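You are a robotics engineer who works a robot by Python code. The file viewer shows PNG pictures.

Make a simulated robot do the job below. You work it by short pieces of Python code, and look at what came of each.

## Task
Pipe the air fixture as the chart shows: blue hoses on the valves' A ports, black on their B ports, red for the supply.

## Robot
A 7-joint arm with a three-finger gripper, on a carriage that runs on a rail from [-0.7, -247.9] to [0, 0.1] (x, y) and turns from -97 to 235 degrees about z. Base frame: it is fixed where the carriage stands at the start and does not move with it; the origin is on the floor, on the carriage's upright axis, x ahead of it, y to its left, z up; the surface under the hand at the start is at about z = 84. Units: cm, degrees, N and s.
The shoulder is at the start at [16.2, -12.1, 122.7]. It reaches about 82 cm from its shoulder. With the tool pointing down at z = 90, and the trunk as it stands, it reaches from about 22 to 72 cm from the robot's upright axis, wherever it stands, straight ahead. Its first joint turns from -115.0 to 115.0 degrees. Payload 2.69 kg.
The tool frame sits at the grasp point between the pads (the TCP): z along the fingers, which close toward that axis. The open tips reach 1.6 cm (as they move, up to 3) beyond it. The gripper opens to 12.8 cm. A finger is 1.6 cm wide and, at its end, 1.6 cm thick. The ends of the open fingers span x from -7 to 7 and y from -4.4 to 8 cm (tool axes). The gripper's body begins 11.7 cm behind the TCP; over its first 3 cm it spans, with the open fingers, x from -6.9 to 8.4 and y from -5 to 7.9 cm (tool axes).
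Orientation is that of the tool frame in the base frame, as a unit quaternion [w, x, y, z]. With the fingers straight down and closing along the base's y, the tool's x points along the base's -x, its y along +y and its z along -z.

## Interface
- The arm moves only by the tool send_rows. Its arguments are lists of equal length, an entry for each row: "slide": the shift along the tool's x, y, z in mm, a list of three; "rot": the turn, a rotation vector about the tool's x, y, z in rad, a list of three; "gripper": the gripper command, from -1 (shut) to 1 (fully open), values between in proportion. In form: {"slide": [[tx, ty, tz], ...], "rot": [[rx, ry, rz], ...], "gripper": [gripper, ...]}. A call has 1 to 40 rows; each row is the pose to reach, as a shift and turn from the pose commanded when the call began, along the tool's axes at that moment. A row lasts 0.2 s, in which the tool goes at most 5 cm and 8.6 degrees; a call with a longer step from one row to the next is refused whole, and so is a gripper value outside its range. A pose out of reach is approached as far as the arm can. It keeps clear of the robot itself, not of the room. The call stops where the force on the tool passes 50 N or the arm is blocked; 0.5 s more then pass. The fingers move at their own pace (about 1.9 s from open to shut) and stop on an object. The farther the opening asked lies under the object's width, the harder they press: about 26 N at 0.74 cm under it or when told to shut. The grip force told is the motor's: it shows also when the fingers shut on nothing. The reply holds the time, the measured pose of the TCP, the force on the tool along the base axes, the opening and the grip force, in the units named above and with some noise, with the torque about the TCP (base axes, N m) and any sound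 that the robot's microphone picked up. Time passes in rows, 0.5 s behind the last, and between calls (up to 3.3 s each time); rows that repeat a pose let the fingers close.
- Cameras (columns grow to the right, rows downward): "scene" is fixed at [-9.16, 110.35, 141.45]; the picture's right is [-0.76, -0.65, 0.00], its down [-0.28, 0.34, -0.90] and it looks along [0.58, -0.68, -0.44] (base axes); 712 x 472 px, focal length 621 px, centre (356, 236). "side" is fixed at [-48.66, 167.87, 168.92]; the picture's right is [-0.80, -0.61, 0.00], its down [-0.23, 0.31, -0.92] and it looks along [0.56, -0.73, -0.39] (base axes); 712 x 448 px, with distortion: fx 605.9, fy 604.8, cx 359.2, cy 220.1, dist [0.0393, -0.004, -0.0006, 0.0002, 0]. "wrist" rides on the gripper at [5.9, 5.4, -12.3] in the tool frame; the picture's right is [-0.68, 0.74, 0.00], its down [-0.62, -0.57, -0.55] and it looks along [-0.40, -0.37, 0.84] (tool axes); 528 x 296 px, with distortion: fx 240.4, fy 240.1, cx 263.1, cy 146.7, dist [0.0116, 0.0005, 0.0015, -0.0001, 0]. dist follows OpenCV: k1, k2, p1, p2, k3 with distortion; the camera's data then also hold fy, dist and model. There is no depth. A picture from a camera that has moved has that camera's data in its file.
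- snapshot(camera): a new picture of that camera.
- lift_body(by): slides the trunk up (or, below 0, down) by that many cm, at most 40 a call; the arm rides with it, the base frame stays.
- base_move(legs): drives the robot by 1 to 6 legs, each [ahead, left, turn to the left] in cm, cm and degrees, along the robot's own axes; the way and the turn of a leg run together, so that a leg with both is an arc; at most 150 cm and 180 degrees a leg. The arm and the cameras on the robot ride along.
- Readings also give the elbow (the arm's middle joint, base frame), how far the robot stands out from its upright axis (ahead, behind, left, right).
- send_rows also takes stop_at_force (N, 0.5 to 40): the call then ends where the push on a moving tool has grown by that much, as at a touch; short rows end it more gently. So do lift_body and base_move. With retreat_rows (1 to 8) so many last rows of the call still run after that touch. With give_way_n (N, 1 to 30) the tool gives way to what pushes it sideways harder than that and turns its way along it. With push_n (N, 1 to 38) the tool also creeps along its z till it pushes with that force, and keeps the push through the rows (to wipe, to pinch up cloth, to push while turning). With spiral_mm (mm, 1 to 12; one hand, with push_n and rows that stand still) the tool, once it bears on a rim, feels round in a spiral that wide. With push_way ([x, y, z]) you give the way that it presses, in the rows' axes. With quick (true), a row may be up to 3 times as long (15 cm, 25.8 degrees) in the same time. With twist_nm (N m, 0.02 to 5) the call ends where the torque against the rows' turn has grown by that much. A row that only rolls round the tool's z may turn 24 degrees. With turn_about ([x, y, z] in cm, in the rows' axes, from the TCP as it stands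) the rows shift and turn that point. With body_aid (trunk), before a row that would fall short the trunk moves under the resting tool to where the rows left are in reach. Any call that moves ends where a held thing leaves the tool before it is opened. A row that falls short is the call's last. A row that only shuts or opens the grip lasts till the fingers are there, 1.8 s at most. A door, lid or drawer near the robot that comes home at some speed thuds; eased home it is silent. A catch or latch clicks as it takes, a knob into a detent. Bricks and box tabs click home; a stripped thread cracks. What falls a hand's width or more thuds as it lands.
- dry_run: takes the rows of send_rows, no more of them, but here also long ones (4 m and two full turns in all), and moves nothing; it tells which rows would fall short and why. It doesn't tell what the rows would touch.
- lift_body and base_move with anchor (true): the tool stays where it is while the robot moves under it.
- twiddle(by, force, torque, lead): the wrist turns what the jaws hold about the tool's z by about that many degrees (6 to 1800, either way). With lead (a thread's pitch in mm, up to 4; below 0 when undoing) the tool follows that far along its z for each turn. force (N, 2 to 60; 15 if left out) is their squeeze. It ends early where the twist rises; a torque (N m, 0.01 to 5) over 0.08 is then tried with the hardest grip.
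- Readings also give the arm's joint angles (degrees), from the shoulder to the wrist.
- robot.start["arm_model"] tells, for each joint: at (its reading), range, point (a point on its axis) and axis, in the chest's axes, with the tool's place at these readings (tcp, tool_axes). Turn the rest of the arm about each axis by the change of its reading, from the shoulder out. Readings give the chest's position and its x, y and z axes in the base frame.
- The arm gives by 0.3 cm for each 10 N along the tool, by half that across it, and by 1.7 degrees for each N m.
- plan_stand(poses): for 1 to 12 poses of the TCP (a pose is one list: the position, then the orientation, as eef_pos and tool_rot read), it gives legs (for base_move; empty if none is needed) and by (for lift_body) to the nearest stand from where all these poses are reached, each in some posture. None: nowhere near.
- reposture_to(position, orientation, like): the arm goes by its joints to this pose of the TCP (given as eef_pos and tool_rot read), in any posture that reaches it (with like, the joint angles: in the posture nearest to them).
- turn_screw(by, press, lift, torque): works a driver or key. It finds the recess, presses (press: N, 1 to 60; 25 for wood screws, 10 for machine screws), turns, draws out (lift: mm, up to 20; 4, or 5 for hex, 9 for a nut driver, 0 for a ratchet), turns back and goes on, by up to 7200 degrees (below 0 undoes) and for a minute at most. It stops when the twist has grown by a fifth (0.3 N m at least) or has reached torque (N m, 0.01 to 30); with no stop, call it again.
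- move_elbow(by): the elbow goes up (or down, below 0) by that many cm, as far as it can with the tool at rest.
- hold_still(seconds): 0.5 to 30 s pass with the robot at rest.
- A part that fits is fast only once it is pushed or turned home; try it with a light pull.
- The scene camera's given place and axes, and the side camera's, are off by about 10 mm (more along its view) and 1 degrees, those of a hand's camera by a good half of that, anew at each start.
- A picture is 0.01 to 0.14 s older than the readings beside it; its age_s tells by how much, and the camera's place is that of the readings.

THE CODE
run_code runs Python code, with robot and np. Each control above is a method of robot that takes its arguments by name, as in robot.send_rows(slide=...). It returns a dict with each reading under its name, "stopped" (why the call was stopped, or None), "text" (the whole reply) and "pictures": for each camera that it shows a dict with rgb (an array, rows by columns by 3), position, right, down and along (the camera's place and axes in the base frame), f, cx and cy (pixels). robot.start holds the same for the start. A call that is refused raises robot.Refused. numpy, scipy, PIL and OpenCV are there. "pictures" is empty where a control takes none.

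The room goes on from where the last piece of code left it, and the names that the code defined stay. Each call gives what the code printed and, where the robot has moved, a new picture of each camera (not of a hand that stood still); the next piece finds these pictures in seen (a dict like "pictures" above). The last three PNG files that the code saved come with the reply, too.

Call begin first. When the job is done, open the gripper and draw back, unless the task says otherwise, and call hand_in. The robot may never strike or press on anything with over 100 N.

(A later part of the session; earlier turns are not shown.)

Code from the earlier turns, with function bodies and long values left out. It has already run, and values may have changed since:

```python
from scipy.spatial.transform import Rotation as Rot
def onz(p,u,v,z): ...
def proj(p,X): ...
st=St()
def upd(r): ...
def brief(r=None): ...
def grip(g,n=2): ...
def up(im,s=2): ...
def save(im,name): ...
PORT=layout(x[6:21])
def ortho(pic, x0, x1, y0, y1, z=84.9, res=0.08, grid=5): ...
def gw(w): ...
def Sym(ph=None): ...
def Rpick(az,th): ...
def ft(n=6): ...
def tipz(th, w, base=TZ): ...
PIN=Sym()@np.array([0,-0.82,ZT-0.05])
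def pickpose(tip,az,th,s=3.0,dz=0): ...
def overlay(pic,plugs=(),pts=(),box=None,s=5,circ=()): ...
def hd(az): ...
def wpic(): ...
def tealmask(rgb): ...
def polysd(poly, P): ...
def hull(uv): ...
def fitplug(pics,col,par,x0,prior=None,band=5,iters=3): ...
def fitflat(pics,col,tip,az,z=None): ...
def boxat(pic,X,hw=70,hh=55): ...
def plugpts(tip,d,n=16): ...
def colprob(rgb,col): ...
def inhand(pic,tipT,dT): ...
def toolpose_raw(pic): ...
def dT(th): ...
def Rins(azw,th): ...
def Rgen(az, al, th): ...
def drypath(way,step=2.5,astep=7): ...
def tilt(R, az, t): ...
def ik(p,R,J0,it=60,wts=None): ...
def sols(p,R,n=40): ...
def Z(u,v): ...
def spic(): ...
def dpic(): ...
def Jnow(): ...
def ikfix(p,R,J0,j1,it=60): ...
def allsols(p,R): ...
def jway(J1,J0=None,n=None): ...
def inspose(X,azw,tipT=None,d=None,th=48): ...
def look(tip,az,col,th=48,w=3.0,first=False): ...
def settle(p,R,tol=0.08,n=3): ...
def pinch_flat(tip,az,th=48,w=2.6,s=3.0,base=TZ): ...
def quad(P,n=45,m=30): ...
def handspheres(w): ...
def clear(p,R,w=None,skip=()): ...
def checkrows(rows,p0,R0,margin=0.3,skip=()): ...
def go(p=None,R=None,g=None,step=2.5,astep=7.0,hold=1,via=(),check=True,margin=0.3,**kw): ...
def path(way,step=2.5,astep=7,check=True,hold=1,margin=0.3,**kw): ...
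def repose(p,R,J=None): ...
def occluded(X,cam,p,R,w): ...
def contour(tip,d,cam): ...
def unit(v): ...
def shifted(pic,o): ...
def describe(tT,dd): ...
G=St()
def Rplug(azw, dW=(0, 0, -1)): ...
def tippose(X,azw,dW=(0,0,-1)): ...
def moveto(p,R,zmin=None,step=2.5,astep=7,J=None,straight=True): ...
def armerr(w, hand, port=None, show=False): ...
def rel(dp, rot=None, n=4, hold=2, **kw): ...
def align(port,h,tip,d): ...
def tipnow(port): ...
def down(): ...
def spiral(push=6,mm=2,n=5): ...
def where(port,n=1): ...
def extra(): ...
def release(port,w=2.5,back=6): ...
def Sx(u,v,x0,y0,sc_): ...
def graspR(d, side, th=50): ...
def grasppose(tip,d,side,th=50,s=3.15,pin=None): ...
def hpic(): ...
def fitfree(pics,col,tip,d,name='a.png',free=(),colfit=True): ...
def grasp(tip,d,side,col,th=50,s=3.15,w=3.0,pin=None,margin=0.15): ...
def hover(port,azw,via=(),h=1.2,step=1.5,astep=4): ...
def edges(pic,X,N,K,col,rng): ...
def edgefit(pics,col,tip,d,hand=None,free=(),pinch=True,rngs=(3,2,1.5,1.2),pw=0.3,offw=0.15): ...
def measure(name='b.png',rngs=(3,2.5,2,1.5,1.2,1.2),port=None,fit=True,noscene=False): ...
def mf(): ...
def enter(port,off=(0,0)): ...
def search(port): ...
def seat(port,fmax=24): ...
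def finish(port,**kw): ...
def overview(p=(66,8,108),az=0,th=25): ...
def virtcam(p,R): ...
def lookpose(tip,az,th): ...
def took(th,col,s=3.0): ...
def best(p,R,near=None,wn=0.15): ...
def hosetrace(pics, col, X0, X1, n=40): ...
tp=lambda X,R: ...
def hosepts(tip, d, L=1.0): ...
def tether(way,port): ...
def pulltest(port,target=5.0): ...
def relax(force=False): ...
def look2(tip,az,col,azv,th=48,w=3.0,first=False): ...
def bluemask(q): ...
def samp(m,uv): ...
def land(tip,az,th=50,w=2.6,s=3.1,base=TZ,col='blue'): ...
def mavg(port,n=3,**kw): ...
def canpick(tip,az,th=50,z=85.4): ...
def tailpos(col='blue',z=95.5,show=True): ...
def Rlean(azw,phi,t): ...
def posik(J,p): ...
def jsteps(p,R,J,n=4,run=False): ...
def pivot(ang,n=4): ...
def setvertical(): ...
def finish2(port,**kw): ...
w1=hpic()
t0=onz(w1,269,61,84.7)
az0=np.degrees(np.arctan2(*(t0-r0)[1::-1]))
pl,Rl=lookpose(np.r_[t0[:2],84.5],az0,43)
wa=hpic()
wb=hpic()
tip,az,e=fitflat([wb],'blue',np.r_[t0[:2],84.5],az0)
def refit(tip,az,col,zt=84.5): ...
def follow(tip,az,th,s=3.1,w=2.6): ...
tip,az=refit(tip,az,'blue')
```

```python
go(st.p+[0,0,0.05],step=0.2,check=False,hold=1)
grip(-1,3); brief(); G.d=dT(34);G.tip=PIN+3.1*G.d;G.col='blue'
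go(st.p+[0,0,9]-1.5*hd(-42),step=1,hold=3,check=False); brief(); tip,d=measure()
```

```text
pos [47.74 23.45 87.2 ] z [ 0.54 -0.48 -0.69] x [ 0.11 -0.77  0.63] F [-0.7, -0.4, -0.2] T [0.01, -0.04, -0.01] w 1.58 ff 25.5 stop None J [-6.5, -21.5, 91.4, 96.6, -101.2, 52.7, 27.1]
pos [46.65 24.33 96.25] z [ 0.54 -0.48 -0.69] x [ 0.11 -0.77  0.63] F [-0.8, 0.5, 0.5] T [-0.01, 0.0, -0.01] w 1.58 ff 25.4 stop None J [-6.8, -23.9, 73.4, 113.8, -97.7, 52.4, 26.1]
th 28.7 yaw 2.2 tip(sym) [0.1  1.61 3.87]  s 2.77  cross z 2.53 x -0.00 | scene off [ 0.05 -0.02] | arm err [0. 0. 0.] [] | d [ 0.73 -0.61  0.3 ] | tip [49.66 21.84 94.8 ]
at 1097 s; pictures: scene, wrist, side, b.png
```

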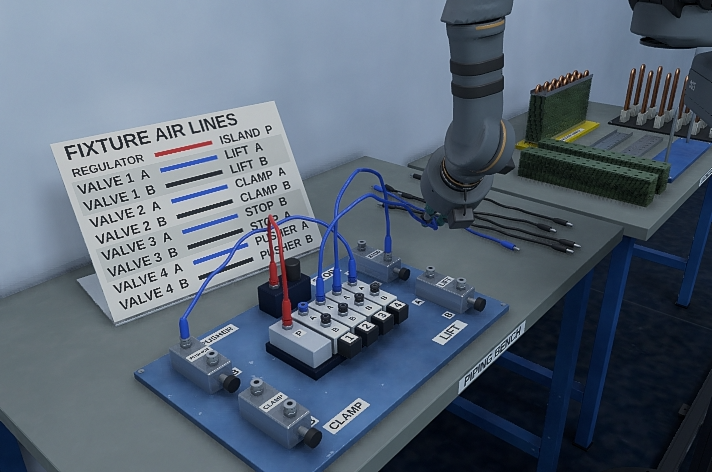

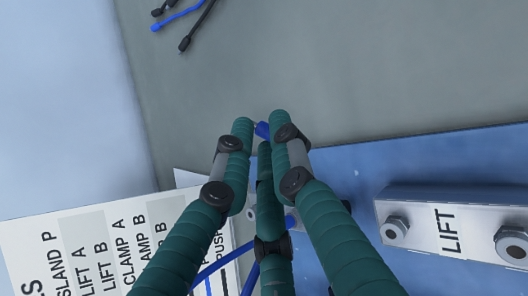

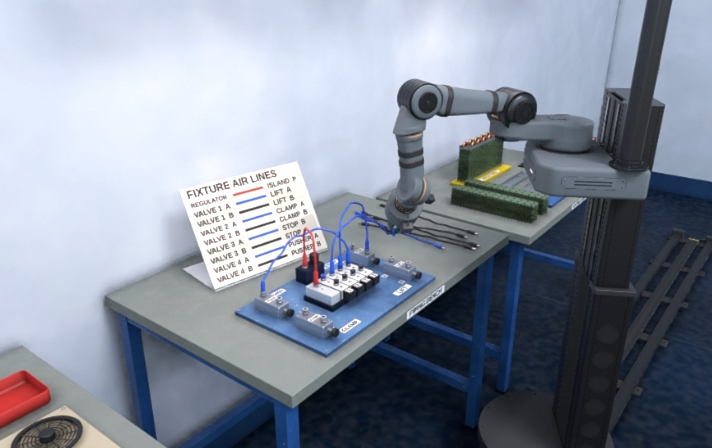

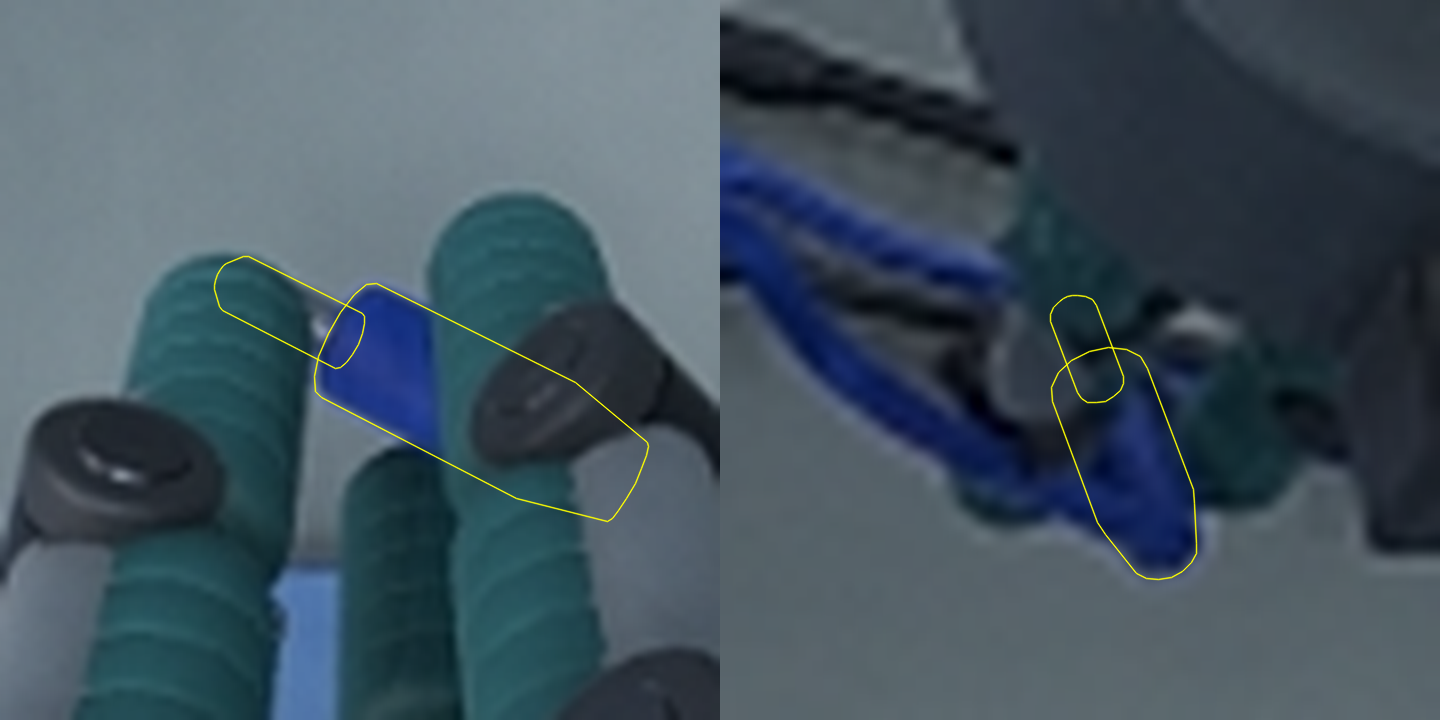

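```python
pin=G.tip-2.77*G.d
for c in ((50,19.5),(53,19.5),(55,20),(56,19)):
    for a in (-25,-15,-5):
        R=Rpick(a,60); p=np.r_[c,84.6]-R@pin
        cl=[x for x in clear(p,R) if x[1]!='table'][:2]
        print(c,a,cl,round(tether([(p,R)],'A2'),1),drypath([(p+[0,0,6],R),(p,R)])[:90])
```

```text
(50, 19.5) -25 [(-0.84, 'cylL'), (-0.18, 'LB')] 32.6 every row is in reach
(50, 19.5) -15 [(1.57, 'cylL'), (2.02, 'plate')] 32.9 every row is in reach
(50, 19.5) -5 [(2.57, 'plate'), (4.29, 'cylL')] 33.1 every row is in reach
(53, 19.5) -25 [(-0.84, 'cylL'), (-0.46, 'LB')] 32.7 every row is in reach
(53, 19.5) -15 [(1.33, 'cylL'), (2.02, 'plate')] 32.9 every row is in reach
(53, 19.5) -5 [(2.57, 'plate'), (4.26, 'cylL')] 33.2 every row is in reach
(55, 20) -25 [(-1.34, 'cylL'), (-0.23, 'LA')] 32.5 every row is in reach
(55, 20) -15 [(0.89, 'cylL'), (1.86, 'LB')] 32.7 every row is in reach
(55, 20) -5 [(2.36, 'plate'), (3.78, 'cylL')] 32.9 every row is in reach
(56, 19) -25 [(-0.44, 'cylL'), (0.21, 'LA')] 33.5 every row is in reach
(56, 19) -15 [(1.79, 'cylL'), (2.02, 'plate')] 33.7 every row is in reach
(56, 19) -5 [(2.82, 'plate'), (4.75, 'cylL')] 34.0 every row is in reach
at 1097 s; pictures: scene, wrist, side
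```

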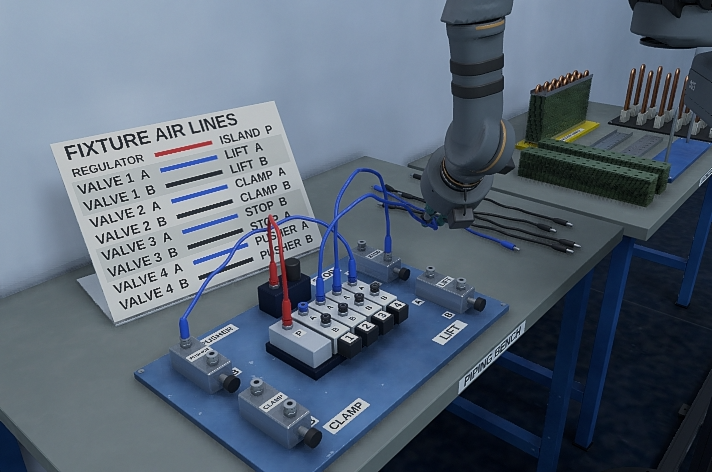

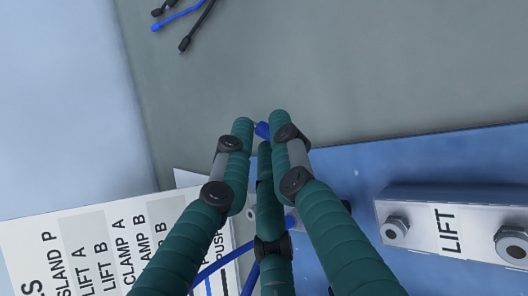

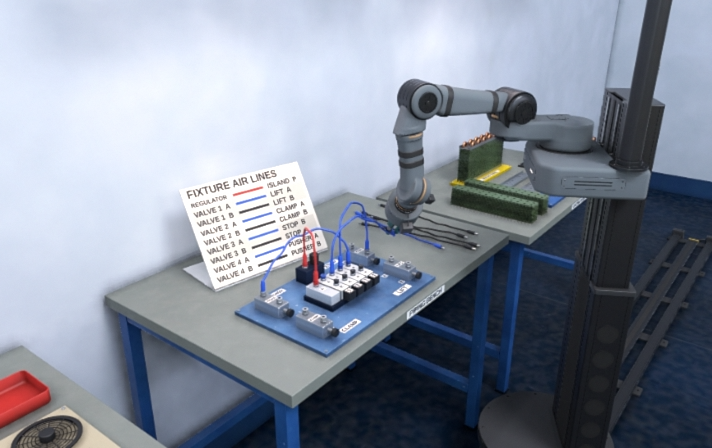

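```python
R=Rpick(-10,60); p=np.r_[50,20.7,84.6]-R@pin; print(clear(p,R)[:3])
go(p+[0,0,9],R,step=1.5,astep=4); go(p+[0,0,1.5],R,step=1,stop_at_force=4)
r=go(p+[0,0,-0.4],R,step=0.12,hold=0,stop_at_force=5,check=False); print(st.p-p); upd(robot.hold_still(seconds=0.6)); brief()
go(st.p+[0,0,5],step=1,hold=2,check=False)
G.d=dT(45); G.tip=pin+2.77*G.d; tip,d=measure(noscene=True)
```

```text
[(-0.04, 'table'), (1.73, 'cylL'), (2.02, 'plate')]
STOPPED stopped in row 11: the force on the tool changed by as much as was asked; the commanded pose now lies on the row's line, as far along as the tool got
[-0.09  0.01  0.49]
pos [48.23 21.   87.1 ] z [ 0.85 -0.15 -0.5 ] x [ 0.34 -0.57  0.75] F [-0.1, 0.3, -0.2] T [0.03, 0.07, 0.01] w 1.58 ff 25.8 stop None J [7.2, -50.6, 107.2, 105.1, -134.6, 80.7, 41.8]
th 28.2 yaw 1.5 tip(sym) [0.08 1.6  3.95]  s 2.75  cross z 2.65 x 0.01 | scene off [0. 0.] | arm err [0. 0. 0.] [] | d [ 0.84 -0.13  0.53] | tip [52.43 20.46 91.61]
at 1108 s; pictures: scene, wrist, side, b.png
```

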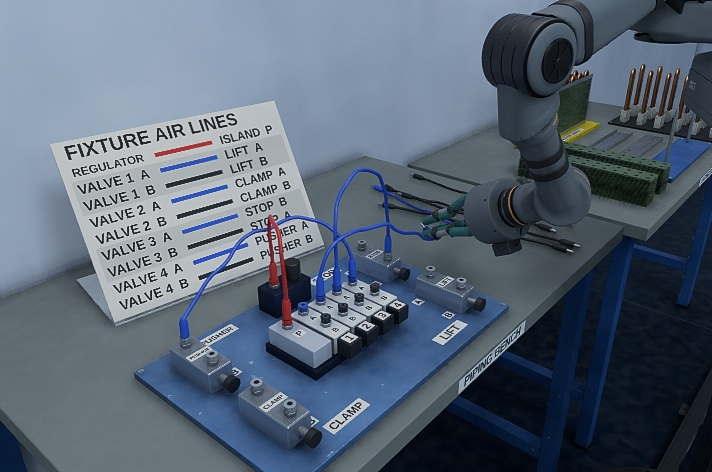

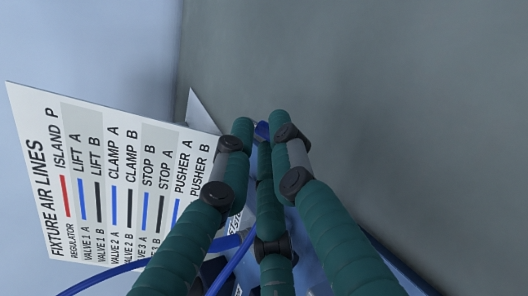

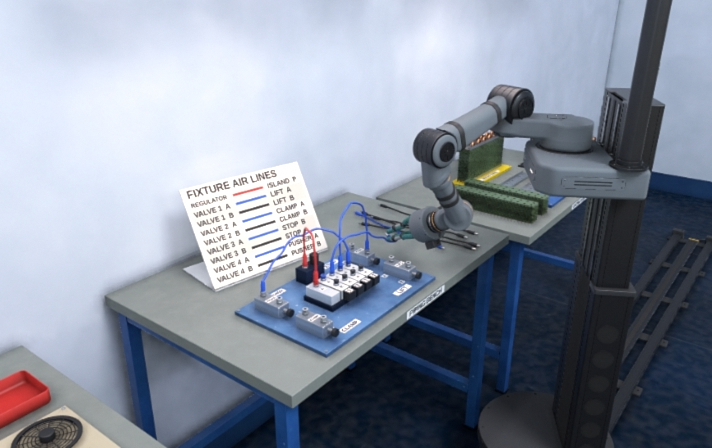

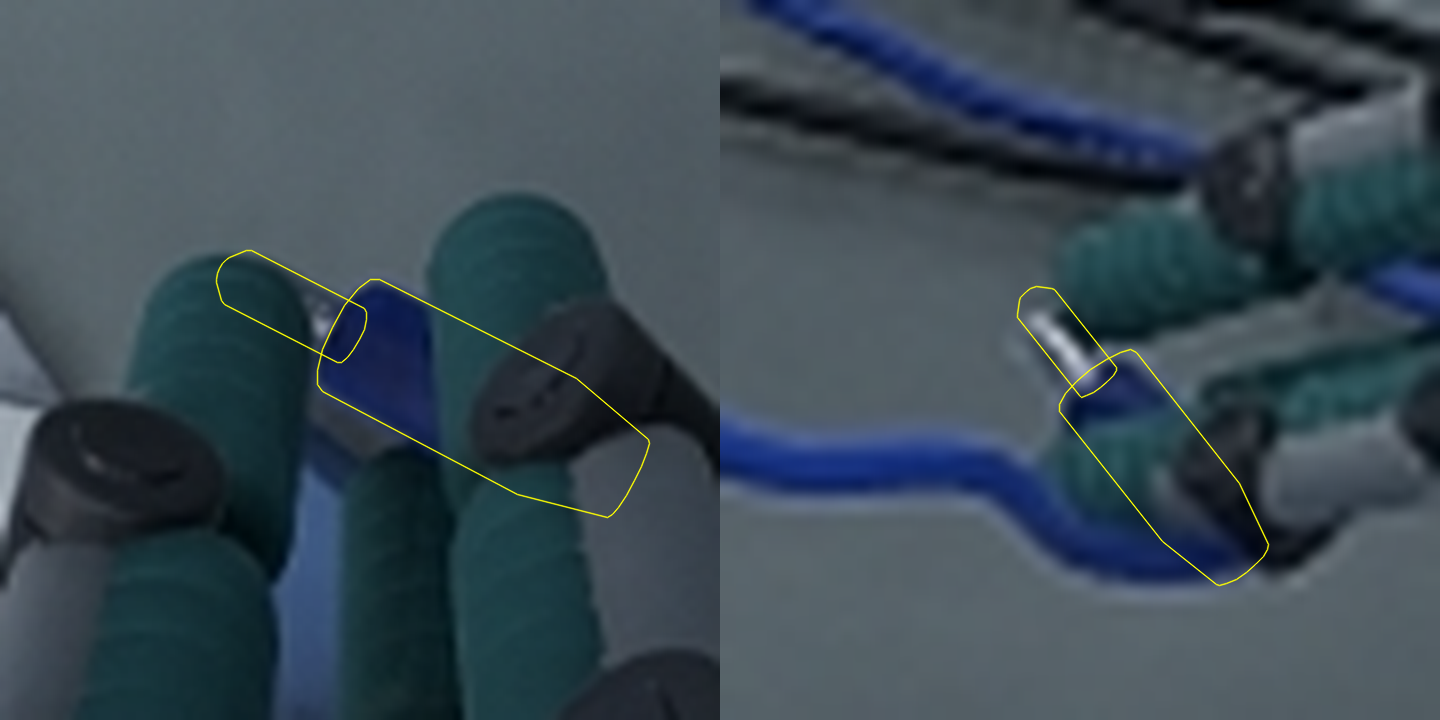

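```python
for a in (190,200,210,225):
    ph,Rh=tippose(PORT['CA']+[0,0,-0.3],a); S=allsols(ph,Rh); print(a,len(S),np.round(best(ph,Rh)) if S else None,clear(ph,Rh)[:3])
way=[(np.array([46,22,102.]),Rpick(-25,45)),(np.array([40,28,110.]),Rpick(-55,20)),(np.array([35,40,112.]),Rpick(-100,0))]
print(tether(way,'A2'),drypath(way,2,5))
```

```text
190 0 None [(0.03, 'CA'), (0.74, 'CB'), (1.05, 'cylC')]
200 6 [ -30.  -25.  110.   27. -103.   62.  144.] [(0.03, 'CA'), (1.05, 'cylC'), (1.11, 'CB')]
210 6 [-30. -21.  98.  59.  81. -58.  24.] [(0.03, 'CA'), (1.05, 'cylC'), (1.66, 'CB')]
225 8 [  0. -53.  98.  60.  65. -54.  27.] [(0.03, 'CA'), (1.05, 'cylC'), (2.64, 'CB')]
29.464642015112325 every row is in reach
at 1108 s; pictures: scene, wrist, side
```

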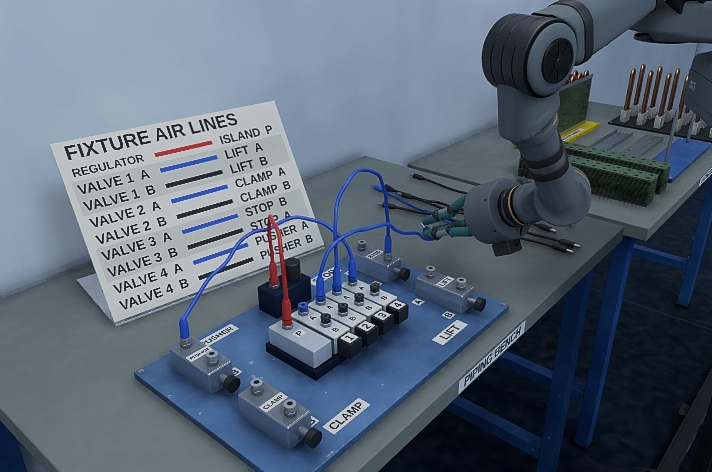

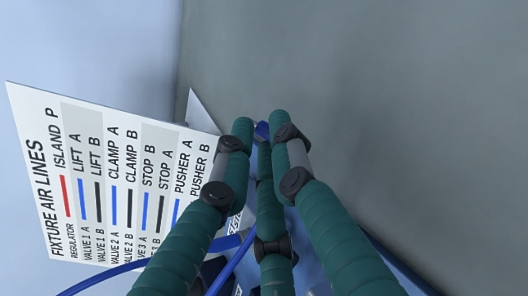

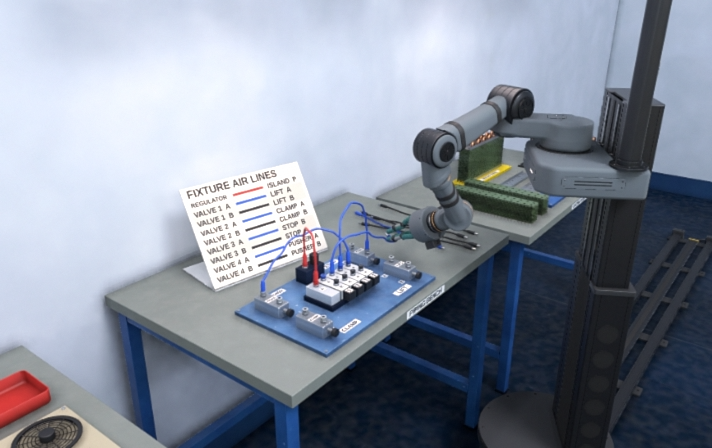

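```python
path(way,step=1.5,astep=4,hold=2); brief()
```

```text
pos [ 34.92  39.95 111.97] z [ 0.    0.01 -1.  ] x [-0.64 -0.77 -0.01] F [1.4, 0.3, -0.2] T [0.02, -0.03, -0.02] w 1.58 ff 26.0 stop None J [-19.2, -2.1, 27.9, 120.9, -9.1, 35.7, -7.8]
at 1115 s; pictures: scene, wrist, side
```

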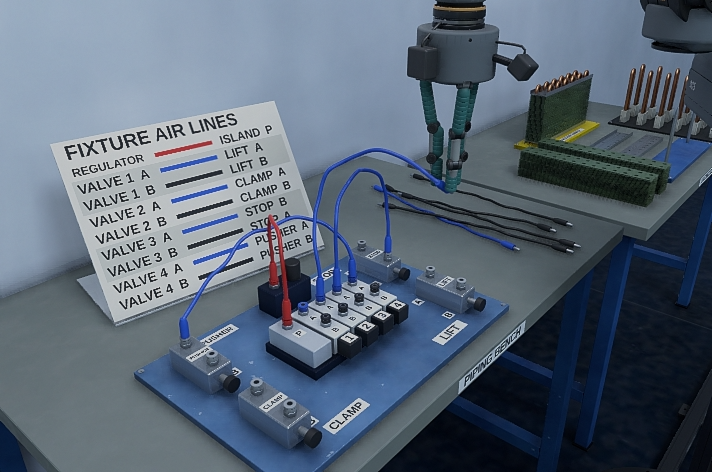

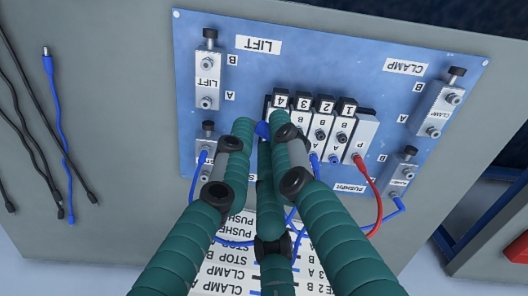

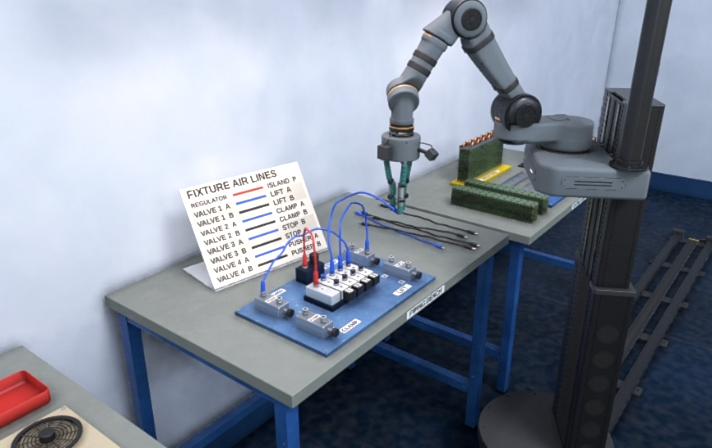

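```python
way=[(np.array([33,53,111.]),Rpick(-135,-25)),(np.array([36,63,104.]),Rpick(-148,-48)),tippose(PORT['CA']+[0,0,5],212)]
print(tether(way,'A2'),drypath(way+[tippose(PORT['CA']+[0,0,-1],212)],2,5))
path(way,step=1.5,astep=4,hold=1); brief()
tip,d=hover('CA',212)
```

```text
21.920494068004054 every row is in reach
pos [40.   68.4  98.59] z [ 0.75  0.46 -0.48] x [-0.62  0.23 -0.75] F [-0.7, -0.1, -0.2] T [0.01, 0.03, -0.03] w 1.58 ff 25.9 stop None J [-100.8, 72.1, 102.6, 26.8, -114.7, 29.1, 147.3]
seated clearance [(-0.25, 'cylC'), (-0.09, 'CA'), (1.58, 'CB')]
pos [39.96 68.68 94.78] z [ 0.75  0.47 -0.47] x [-0.62  0.23 -0.75] F [-1.0, 0.1, -0.9] T [0.02, 0.0, -0.02] w 1.58 ff 26.0 stop None J [-93.9, 64.2, 110.3, 20.0, -117.0, 30.2, 149.5]
th 34.5 yaw 3.2 tip(sym) [0.17 1.48 4.18]  s 2.80  cross z 2.60 x 0.02 | scene off [-0.03  0.02] | arm err [ 0.04 -0.05  0.  ] ['CA', 'CB'] | d [ 0.11  0.03 -0.99] | tip [0.36 0.19 1.17]
at 1122 s; pictures: scene, wrist, side, b.png
```

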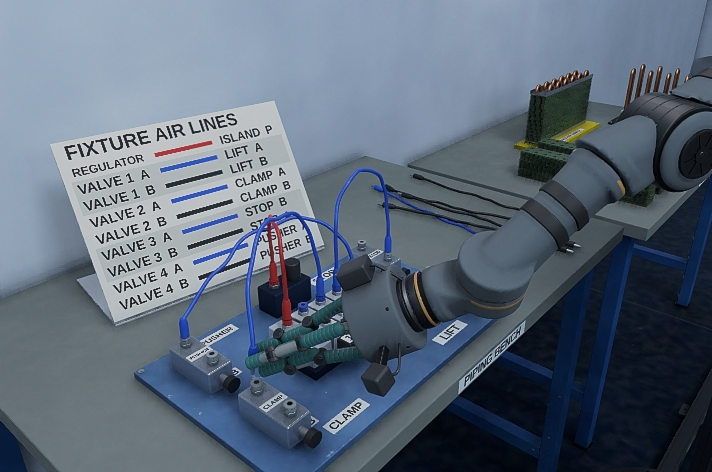

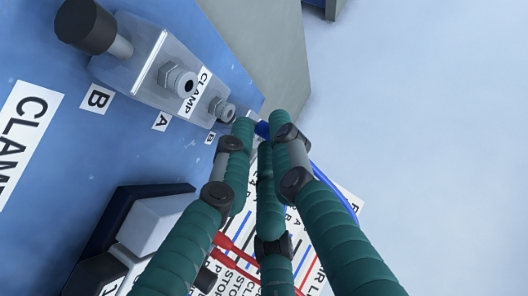

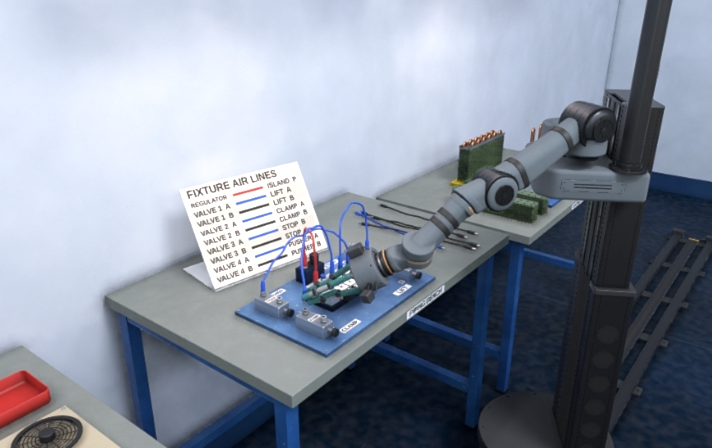

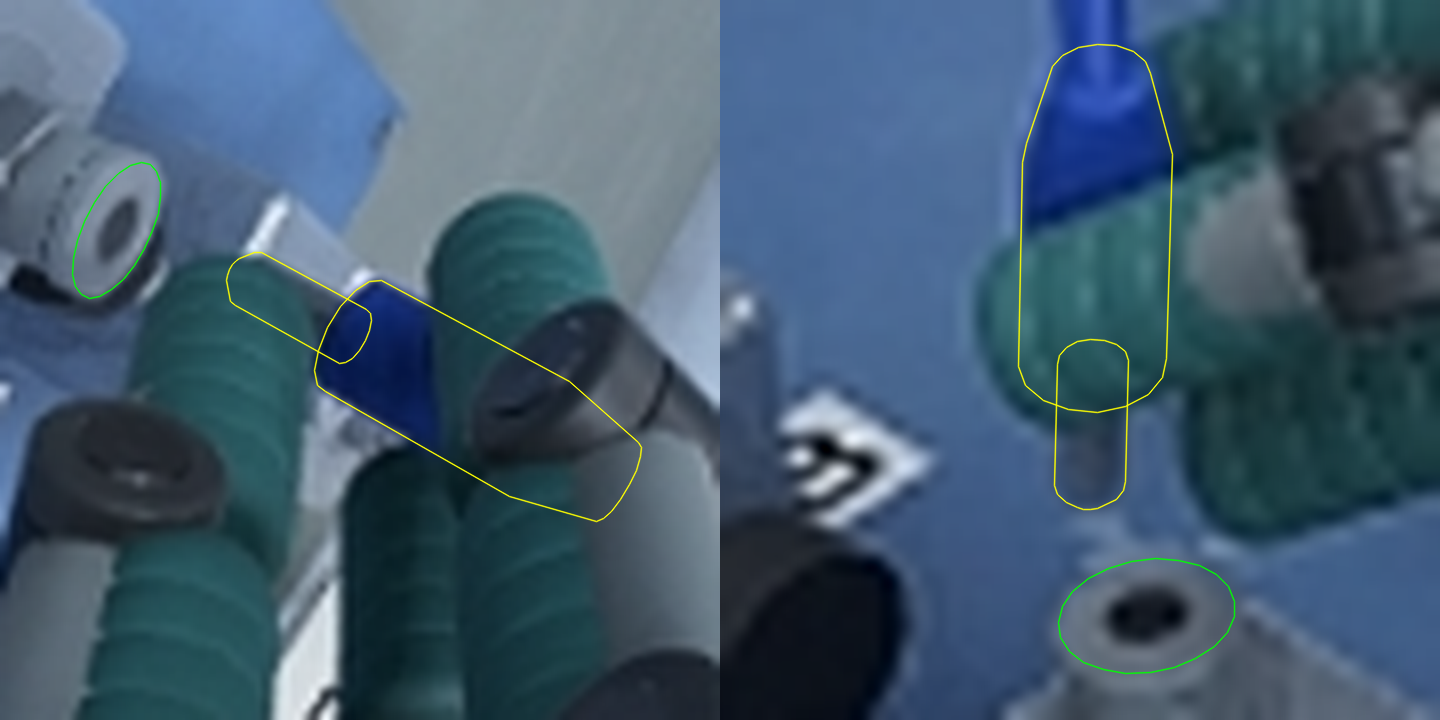

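```python
align('CA',2.5,tip,d); upd(robot.lift_body(by=-9,anchor=True)); brief()
tip,d=measure(port='CA'); align('CA',0.9,tip,d); tip,d=mavg('CA',2); brief()
print(clear(st.p-[0,0,1.6],st.R)[:3])
```

```text
pos [39.85 68.57 96.58] z [ 0.69  0.45 -0.57] x [-0.7   0.21 -0.68] F [1.3, 0.2, 0.9] T [-0.01, 0.0, -0.04] w 1.58 ff 26.1 stop None J [-102.1, 74.6, 83.2, 46.7, -103.7, 23.8, 140.8]
th 35.0 yaw 3.8 tip(sym) [0.2  1.47 4.21]  s 2.80  cross z 2.61 x 0.02 | scene off [-0.03  0.01] | arm err [ 0.08  0.07 -0.01] ['CA', 'CB'] | d [ 0.01 -0.   -1.  ] | tip [-0.02  0.    2.6 ]
th 35.5 yaw 4.5 tip(sym) [0.2  1.45 4.18]  s 2.80  cross z 2.56 x -0.01 | scene off [0.14 0.15] | arm err [ 0.03 -0.11  0.03] ['CB'] | d [ 0.03 -0.01 -1.  ] | tip [0.08 0.03 0.74]
th 35.6 yaw 4.5 tip(sym) [0.21 1.45 4.19]  s 2.80  cross z 2.56 x -0.01 | scene off [0.14 0.15] | arm err [ 0.03 -0.11  0.03] ['CB'] | d [ 0.03 -0.01 -1.  ] | tip [0.09 0.03 0.74]
avg th 35.6 yaw 4.5 tip(sym) [0.21 1.45 4.18]  s 2.80  cross z 2.56 x -0.01 [0.09 0.03 0.74] [ 0.03 -0.01 -1.  ]
pos [39.97 68.71 94.88] z [ 0.69  0.45 -0.57] x [-0.7   0.21 -0.69] F [-1.2, 0.6, 0.0] T [-0.02, 0.0, 0.01] w 1.58 ff 25.4 stop None J [-101.5, 74.0, 86.6, 43.6, -104.5, 23.8, 141.6]
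[(0.15, 'CA'), (0.87, 'cylC'), (1.7, 'CB')]
at 1128 s; pictures: scene, wrist, side, b.png
```

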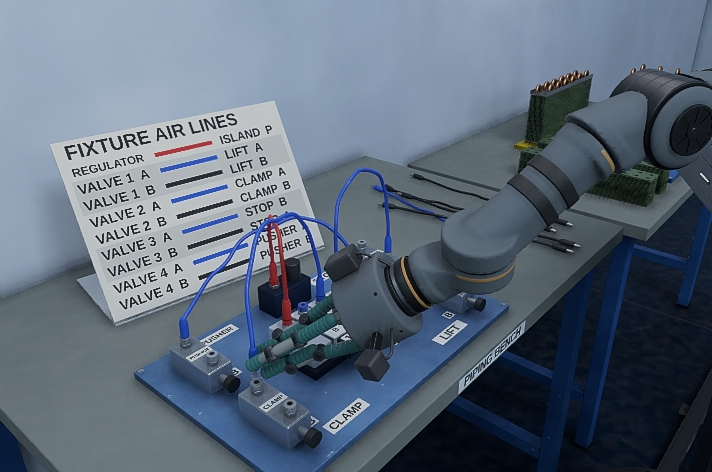

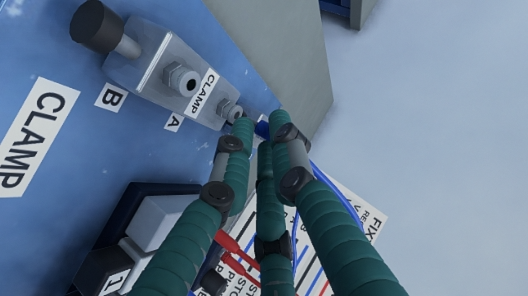

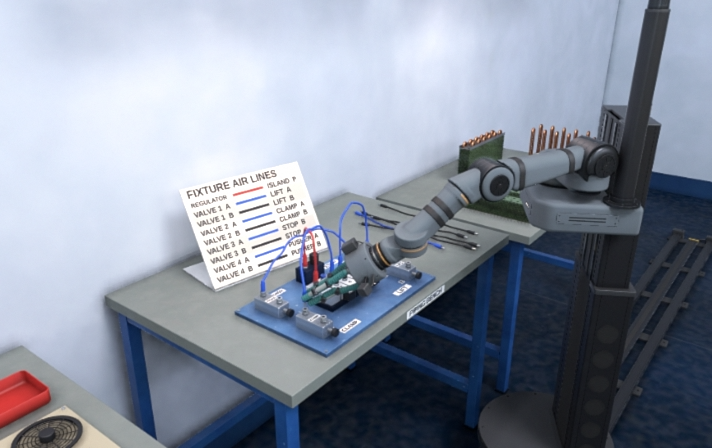

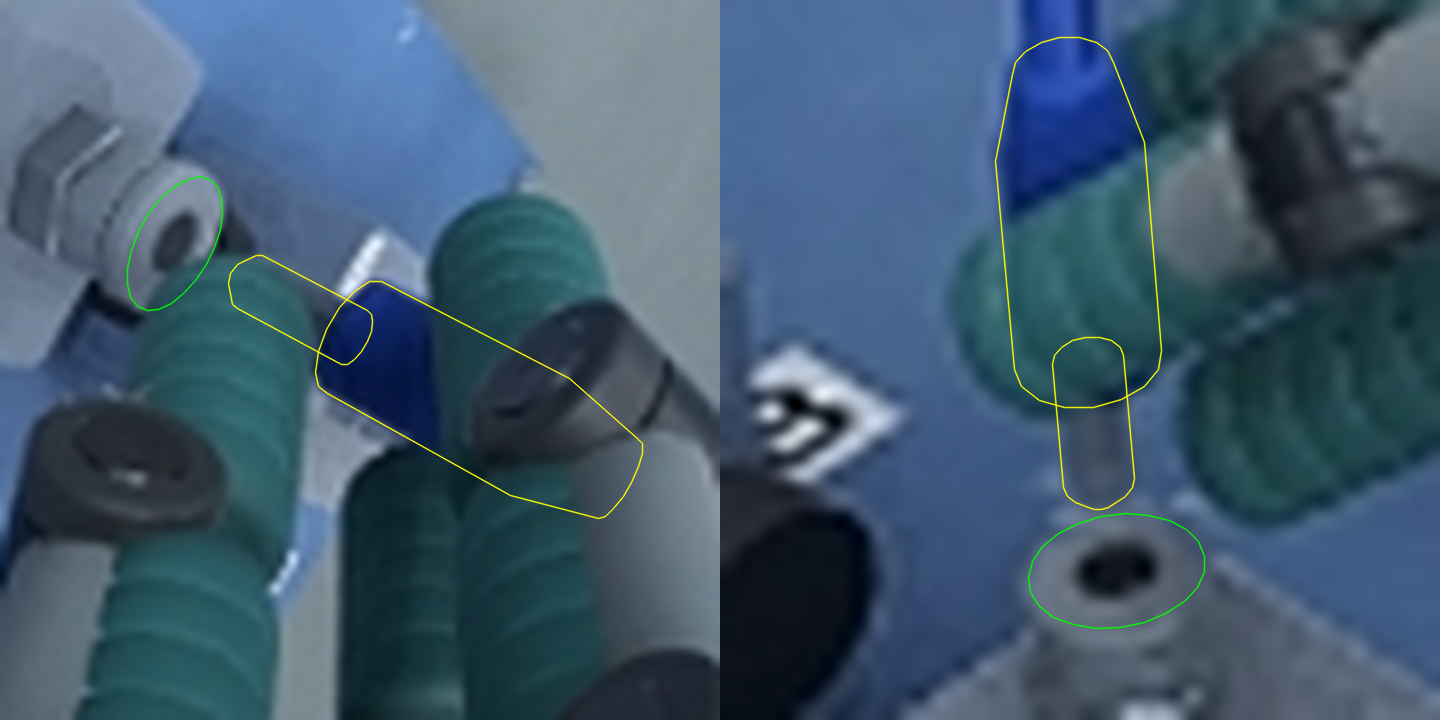

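```python
def pivot(ang,n=4):
    R=st.R.copy(); s_=(G.tip@Sym()[:,1]+0.82)/(G.d@Sym()[:,1]) if False else G.s_
    pin=G.tip-s_*G.d; dW=R@G.d; ax=unit(np.cross(-R[:,2],-dW))
    sl=[];ro=[]
    for k in range(1,n+1):
        rv=ax*np.radians(ang)*k/n; Q=Rot.from_rotvec(rv).as_matrix(); arm=R@pin
        sl.append((R.T@(arm-Q@arm)*10).tolist()); ro.append((R.T@rv).tolist())
    sl+=[sl[-1]]*2; ro+=[ro[-1]]*2
    upd(robot.send_rows(slide=sl,rot=ro,gripper=[st.g]*len(sl)))
    G.d=(Q@R).T@dW; G.tip=pin+s_*G.d
G.s_=2.8
ok=search('CA')
if ok:
    rel([0,0,-0.25],n=2,hold=2); print(where('CA'),mf())
    for k in range(3):
        pivot(3.3); print(where('CA'),mf(),st.r['width'])
measure(port='CA',fit=False); print(clear(st.p-[0,0,0.8],st.R)[:3])
```

```text
aligned [-0.02  0.01  0.26]
  [-0.14 -0.01  0.19] [ 0.35  0.23 -0.17]
  [ 0.06  0.05 -0.01] [ 0.09 -0.07  0.06]
  [-0.    0.01 -0.24] [-0.08  0.33 -0.55]
  [ 0.03 -0.02 -0.35] [-0.4  -0.56  1.51]
  [ 0.07 -0.03 -0.49] [ 0.48 -0.04  3.47]
in at (0, 0)
[ 0.16 -0.02 -0.65] [0.42 0.09 5.19]
[ 0.1  -0.02 -0.75] [1.18 0.61 3.38] 1.58
[ 0.09 -0.05 -0.82] [1.93 1.44 2.65] 1.58
[ 0.11 -0.06 -0.84] [1.72 1.08 1.63] 1.58
th 45.5 yaw 3.9 tip(sym) [0.18 1.14 4.55]  s 2.80  cross z 2.56 x -0.01 | scene off [0. 0.] | arm err [ 0.04 -0.    0.03] ['CB'] | d [ 0.04 -0.01 -1.  ] | tip [ 0.11 -0.06 -0.84]
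[(0.26, 'cylC'), (0.48, 'CA'), (1.61, 'CB')]
at 1141 s; pictures: scene, wrist, side, b.png
```

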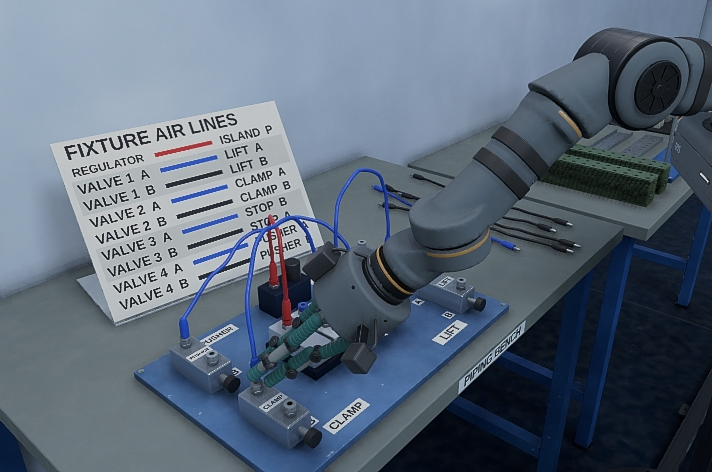

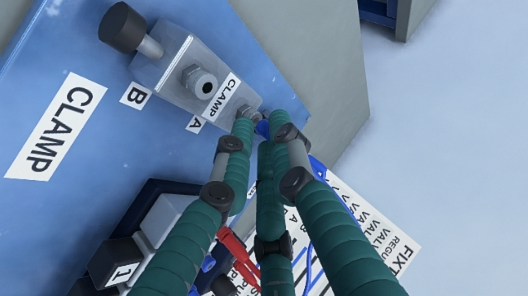

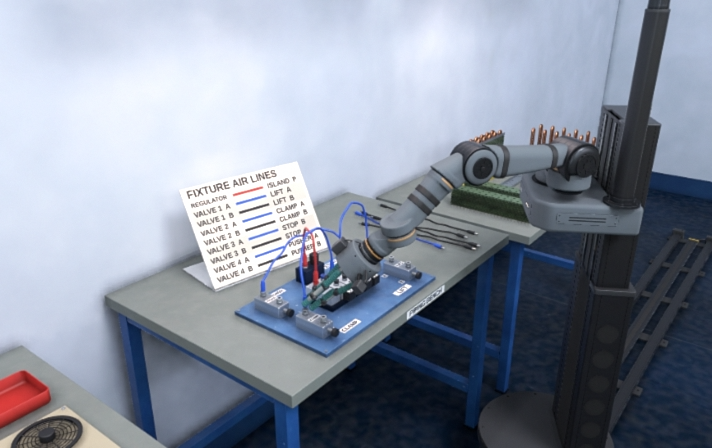

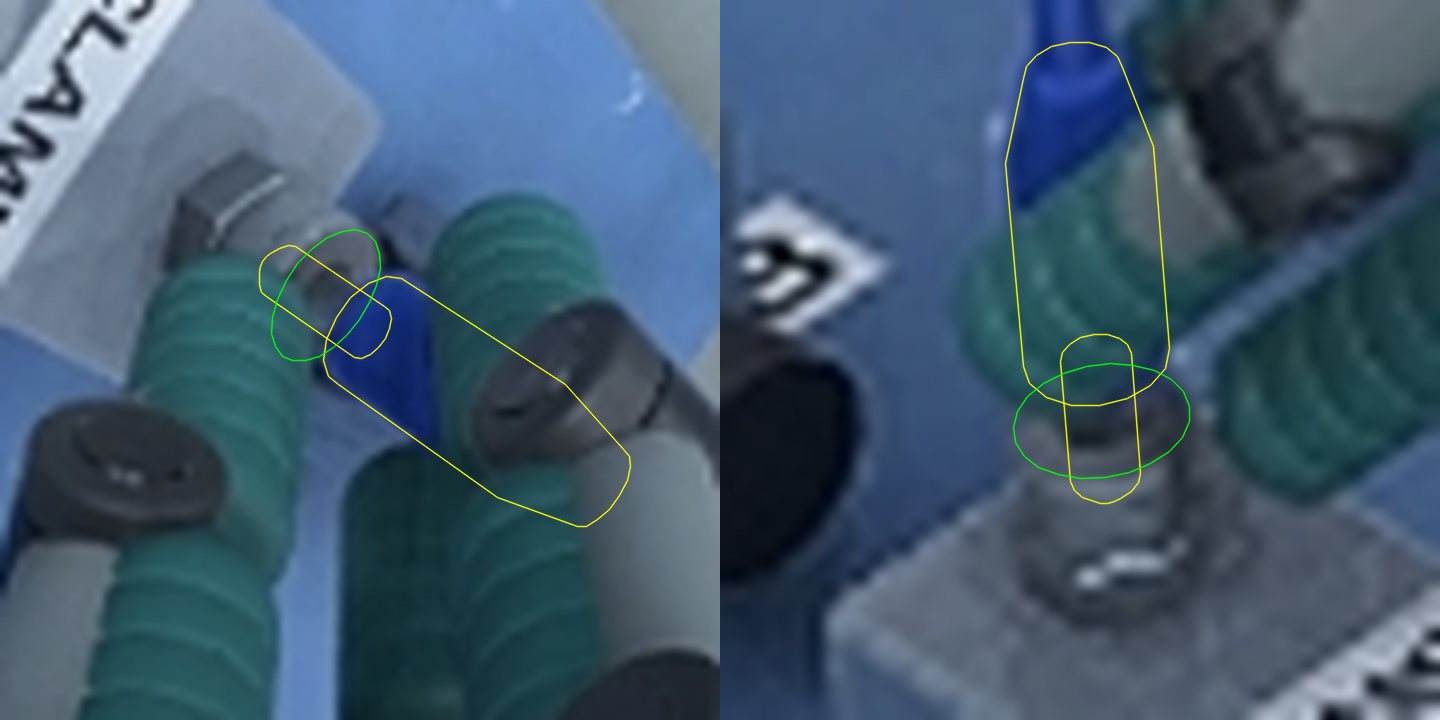

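```python
ok=finish2('CA',w=2.6)
```

```text
[ 0.1  -0.06 -0.84] [1.01 0.09 4.57] 1.58 []
  [ 0.04 -0.08 -0.85] [ 0.1  -0.85  7.06] 1.58 []
  [ 0.09 -0.07 -0.93] [-0.26 -0.73  9.44] 1.58 []
  [ 0.12 -0.06 -1.03] [-0.7  -1.74 11.59] 1.58 []
  [ 0.06 -0.05 -0.97] [-0.93 -1.72 13.27] 1.58 []
  [ 0.15 -0.01 -1.1 ] [-0.79 -1.61 16.14] 1.58 []
  [ 0.09 -0.02 -1.47] [ 0.68  0.05 12.46] 1.58 ['heard: snap']
th 45.5 yaw 3.9 tip(sym) [0.18 1.14 4.55]  s 2.80  cross z 2.56 x -0.01 | scene off [0. 0.] | arm err [ 0.   -0.07  0.  ] ['CB'] | d [ 0.05 -0.   -1.  ] | tip [ 0.09 -0.02 -1.47]
unloaded [ 0.21 -0.02 -1.6 ] [1.58 2.22 5.35]
pull [ 0.08 -0.04 -1.5 ] [-1.54 -0.52 -7.46] []
holds True
open 2.57 [-0.31, -0.09, -0.82] []
pos [36.47 66.63 96.95] z [ 0.6   0.38 -0.7 ] x [-0.79  0.15 -0.6 ] F [1.1, 0.4, 0.2] T [0.04, -0.01, 0.0] w 2.57 ff 0.0 stop None J [-97.3, 68.6, 70.7, 65.3, -91.1, 21.8, 132.5]
at 1157 s; pictures: scene, wrist, side, b.png
```

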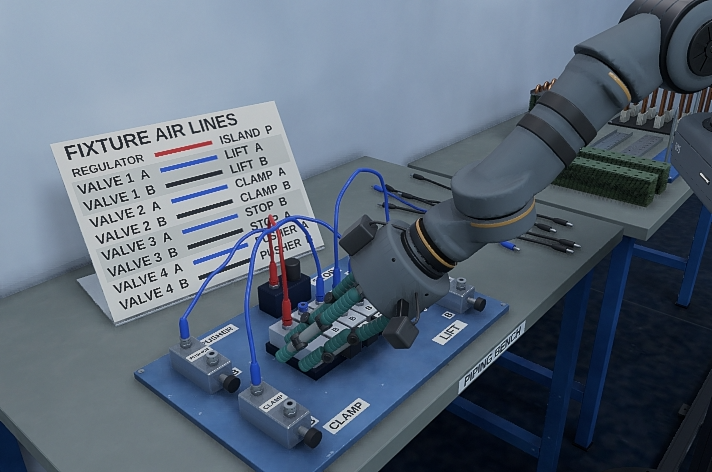

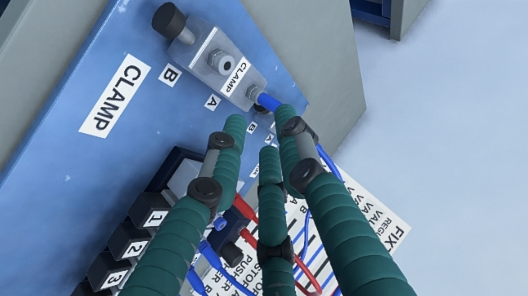

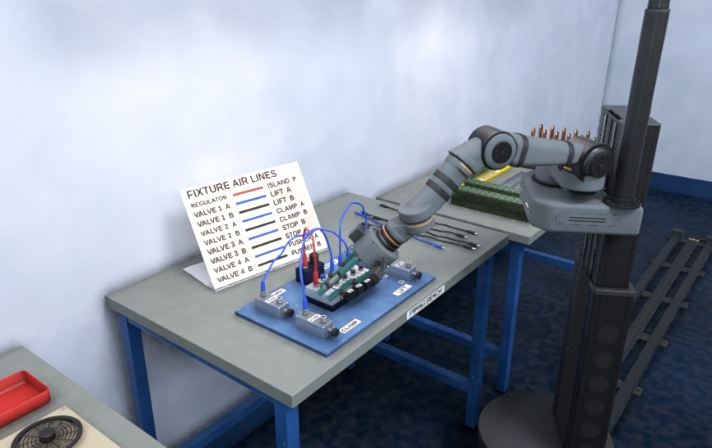

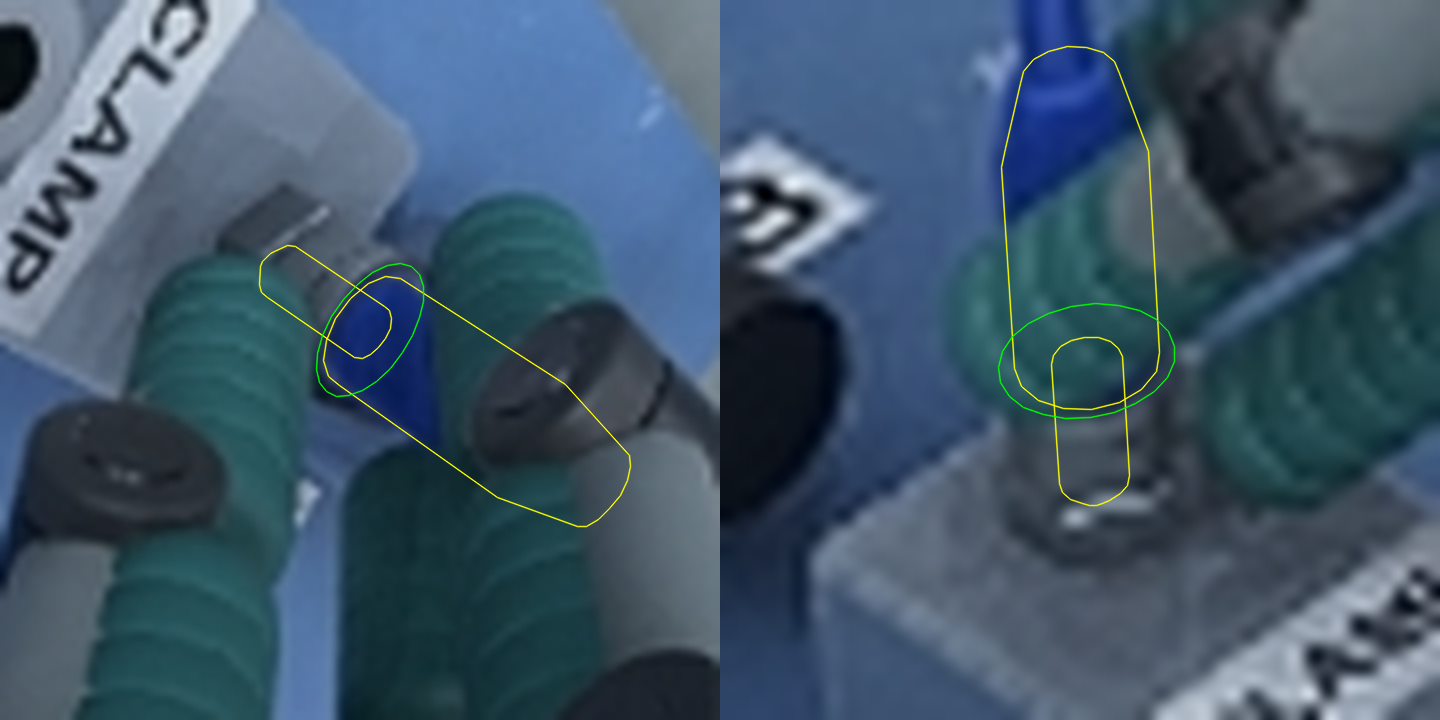

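```python
go(st.p+[-3,-4,7],step=2); st.g=gw(3)
go([35,50,116],Rpick(-130,-15),step=2.5); go([38,42,120],Rpick(-95,0),step=2.5); brief(); wt=hpic(); s=spic()
save(up(s['rgb'][150:450,150:510],4),'b.png')
go([50,15,118],Rpick(-45,10),step=3); go([62,8,110],Rpick(0,20),step=3,hold=2); brief(); w=hpic()
save(ortho(w,28,90,-20,25,z=84.4,res=0.06),'a.png'); save(up(wt['rgb'],2),'c.png')
```

```text
pos [ 37.95  42.1  120.06] z [-0.  0. -1.] x [-0.57 -0.82  0.  ] F [0.5, -0.7, -0.6] T [0.01, -0.03, 0.0] w 2.98 ff 0.0 stop None J [-13.9, -8.2, 18.0, 88.2, -25.7, 87.9, -28.1]
pos [ 62.26   8.09 109.86] z [ 0.34 -0.01 -0.94] x [ 0.81 -0.5   0.3 ] F [0.0, 0.2, 0.0] T [0.03, -0.01, -0.03] w 2.98 ff 0.1 stop None J [35.5, -16.9, 21.1, 114.2, -17.8, 29.5, -136.8]
at 1167 s; pictures: scene, wrist, side, b.png, a.png, c.png
```

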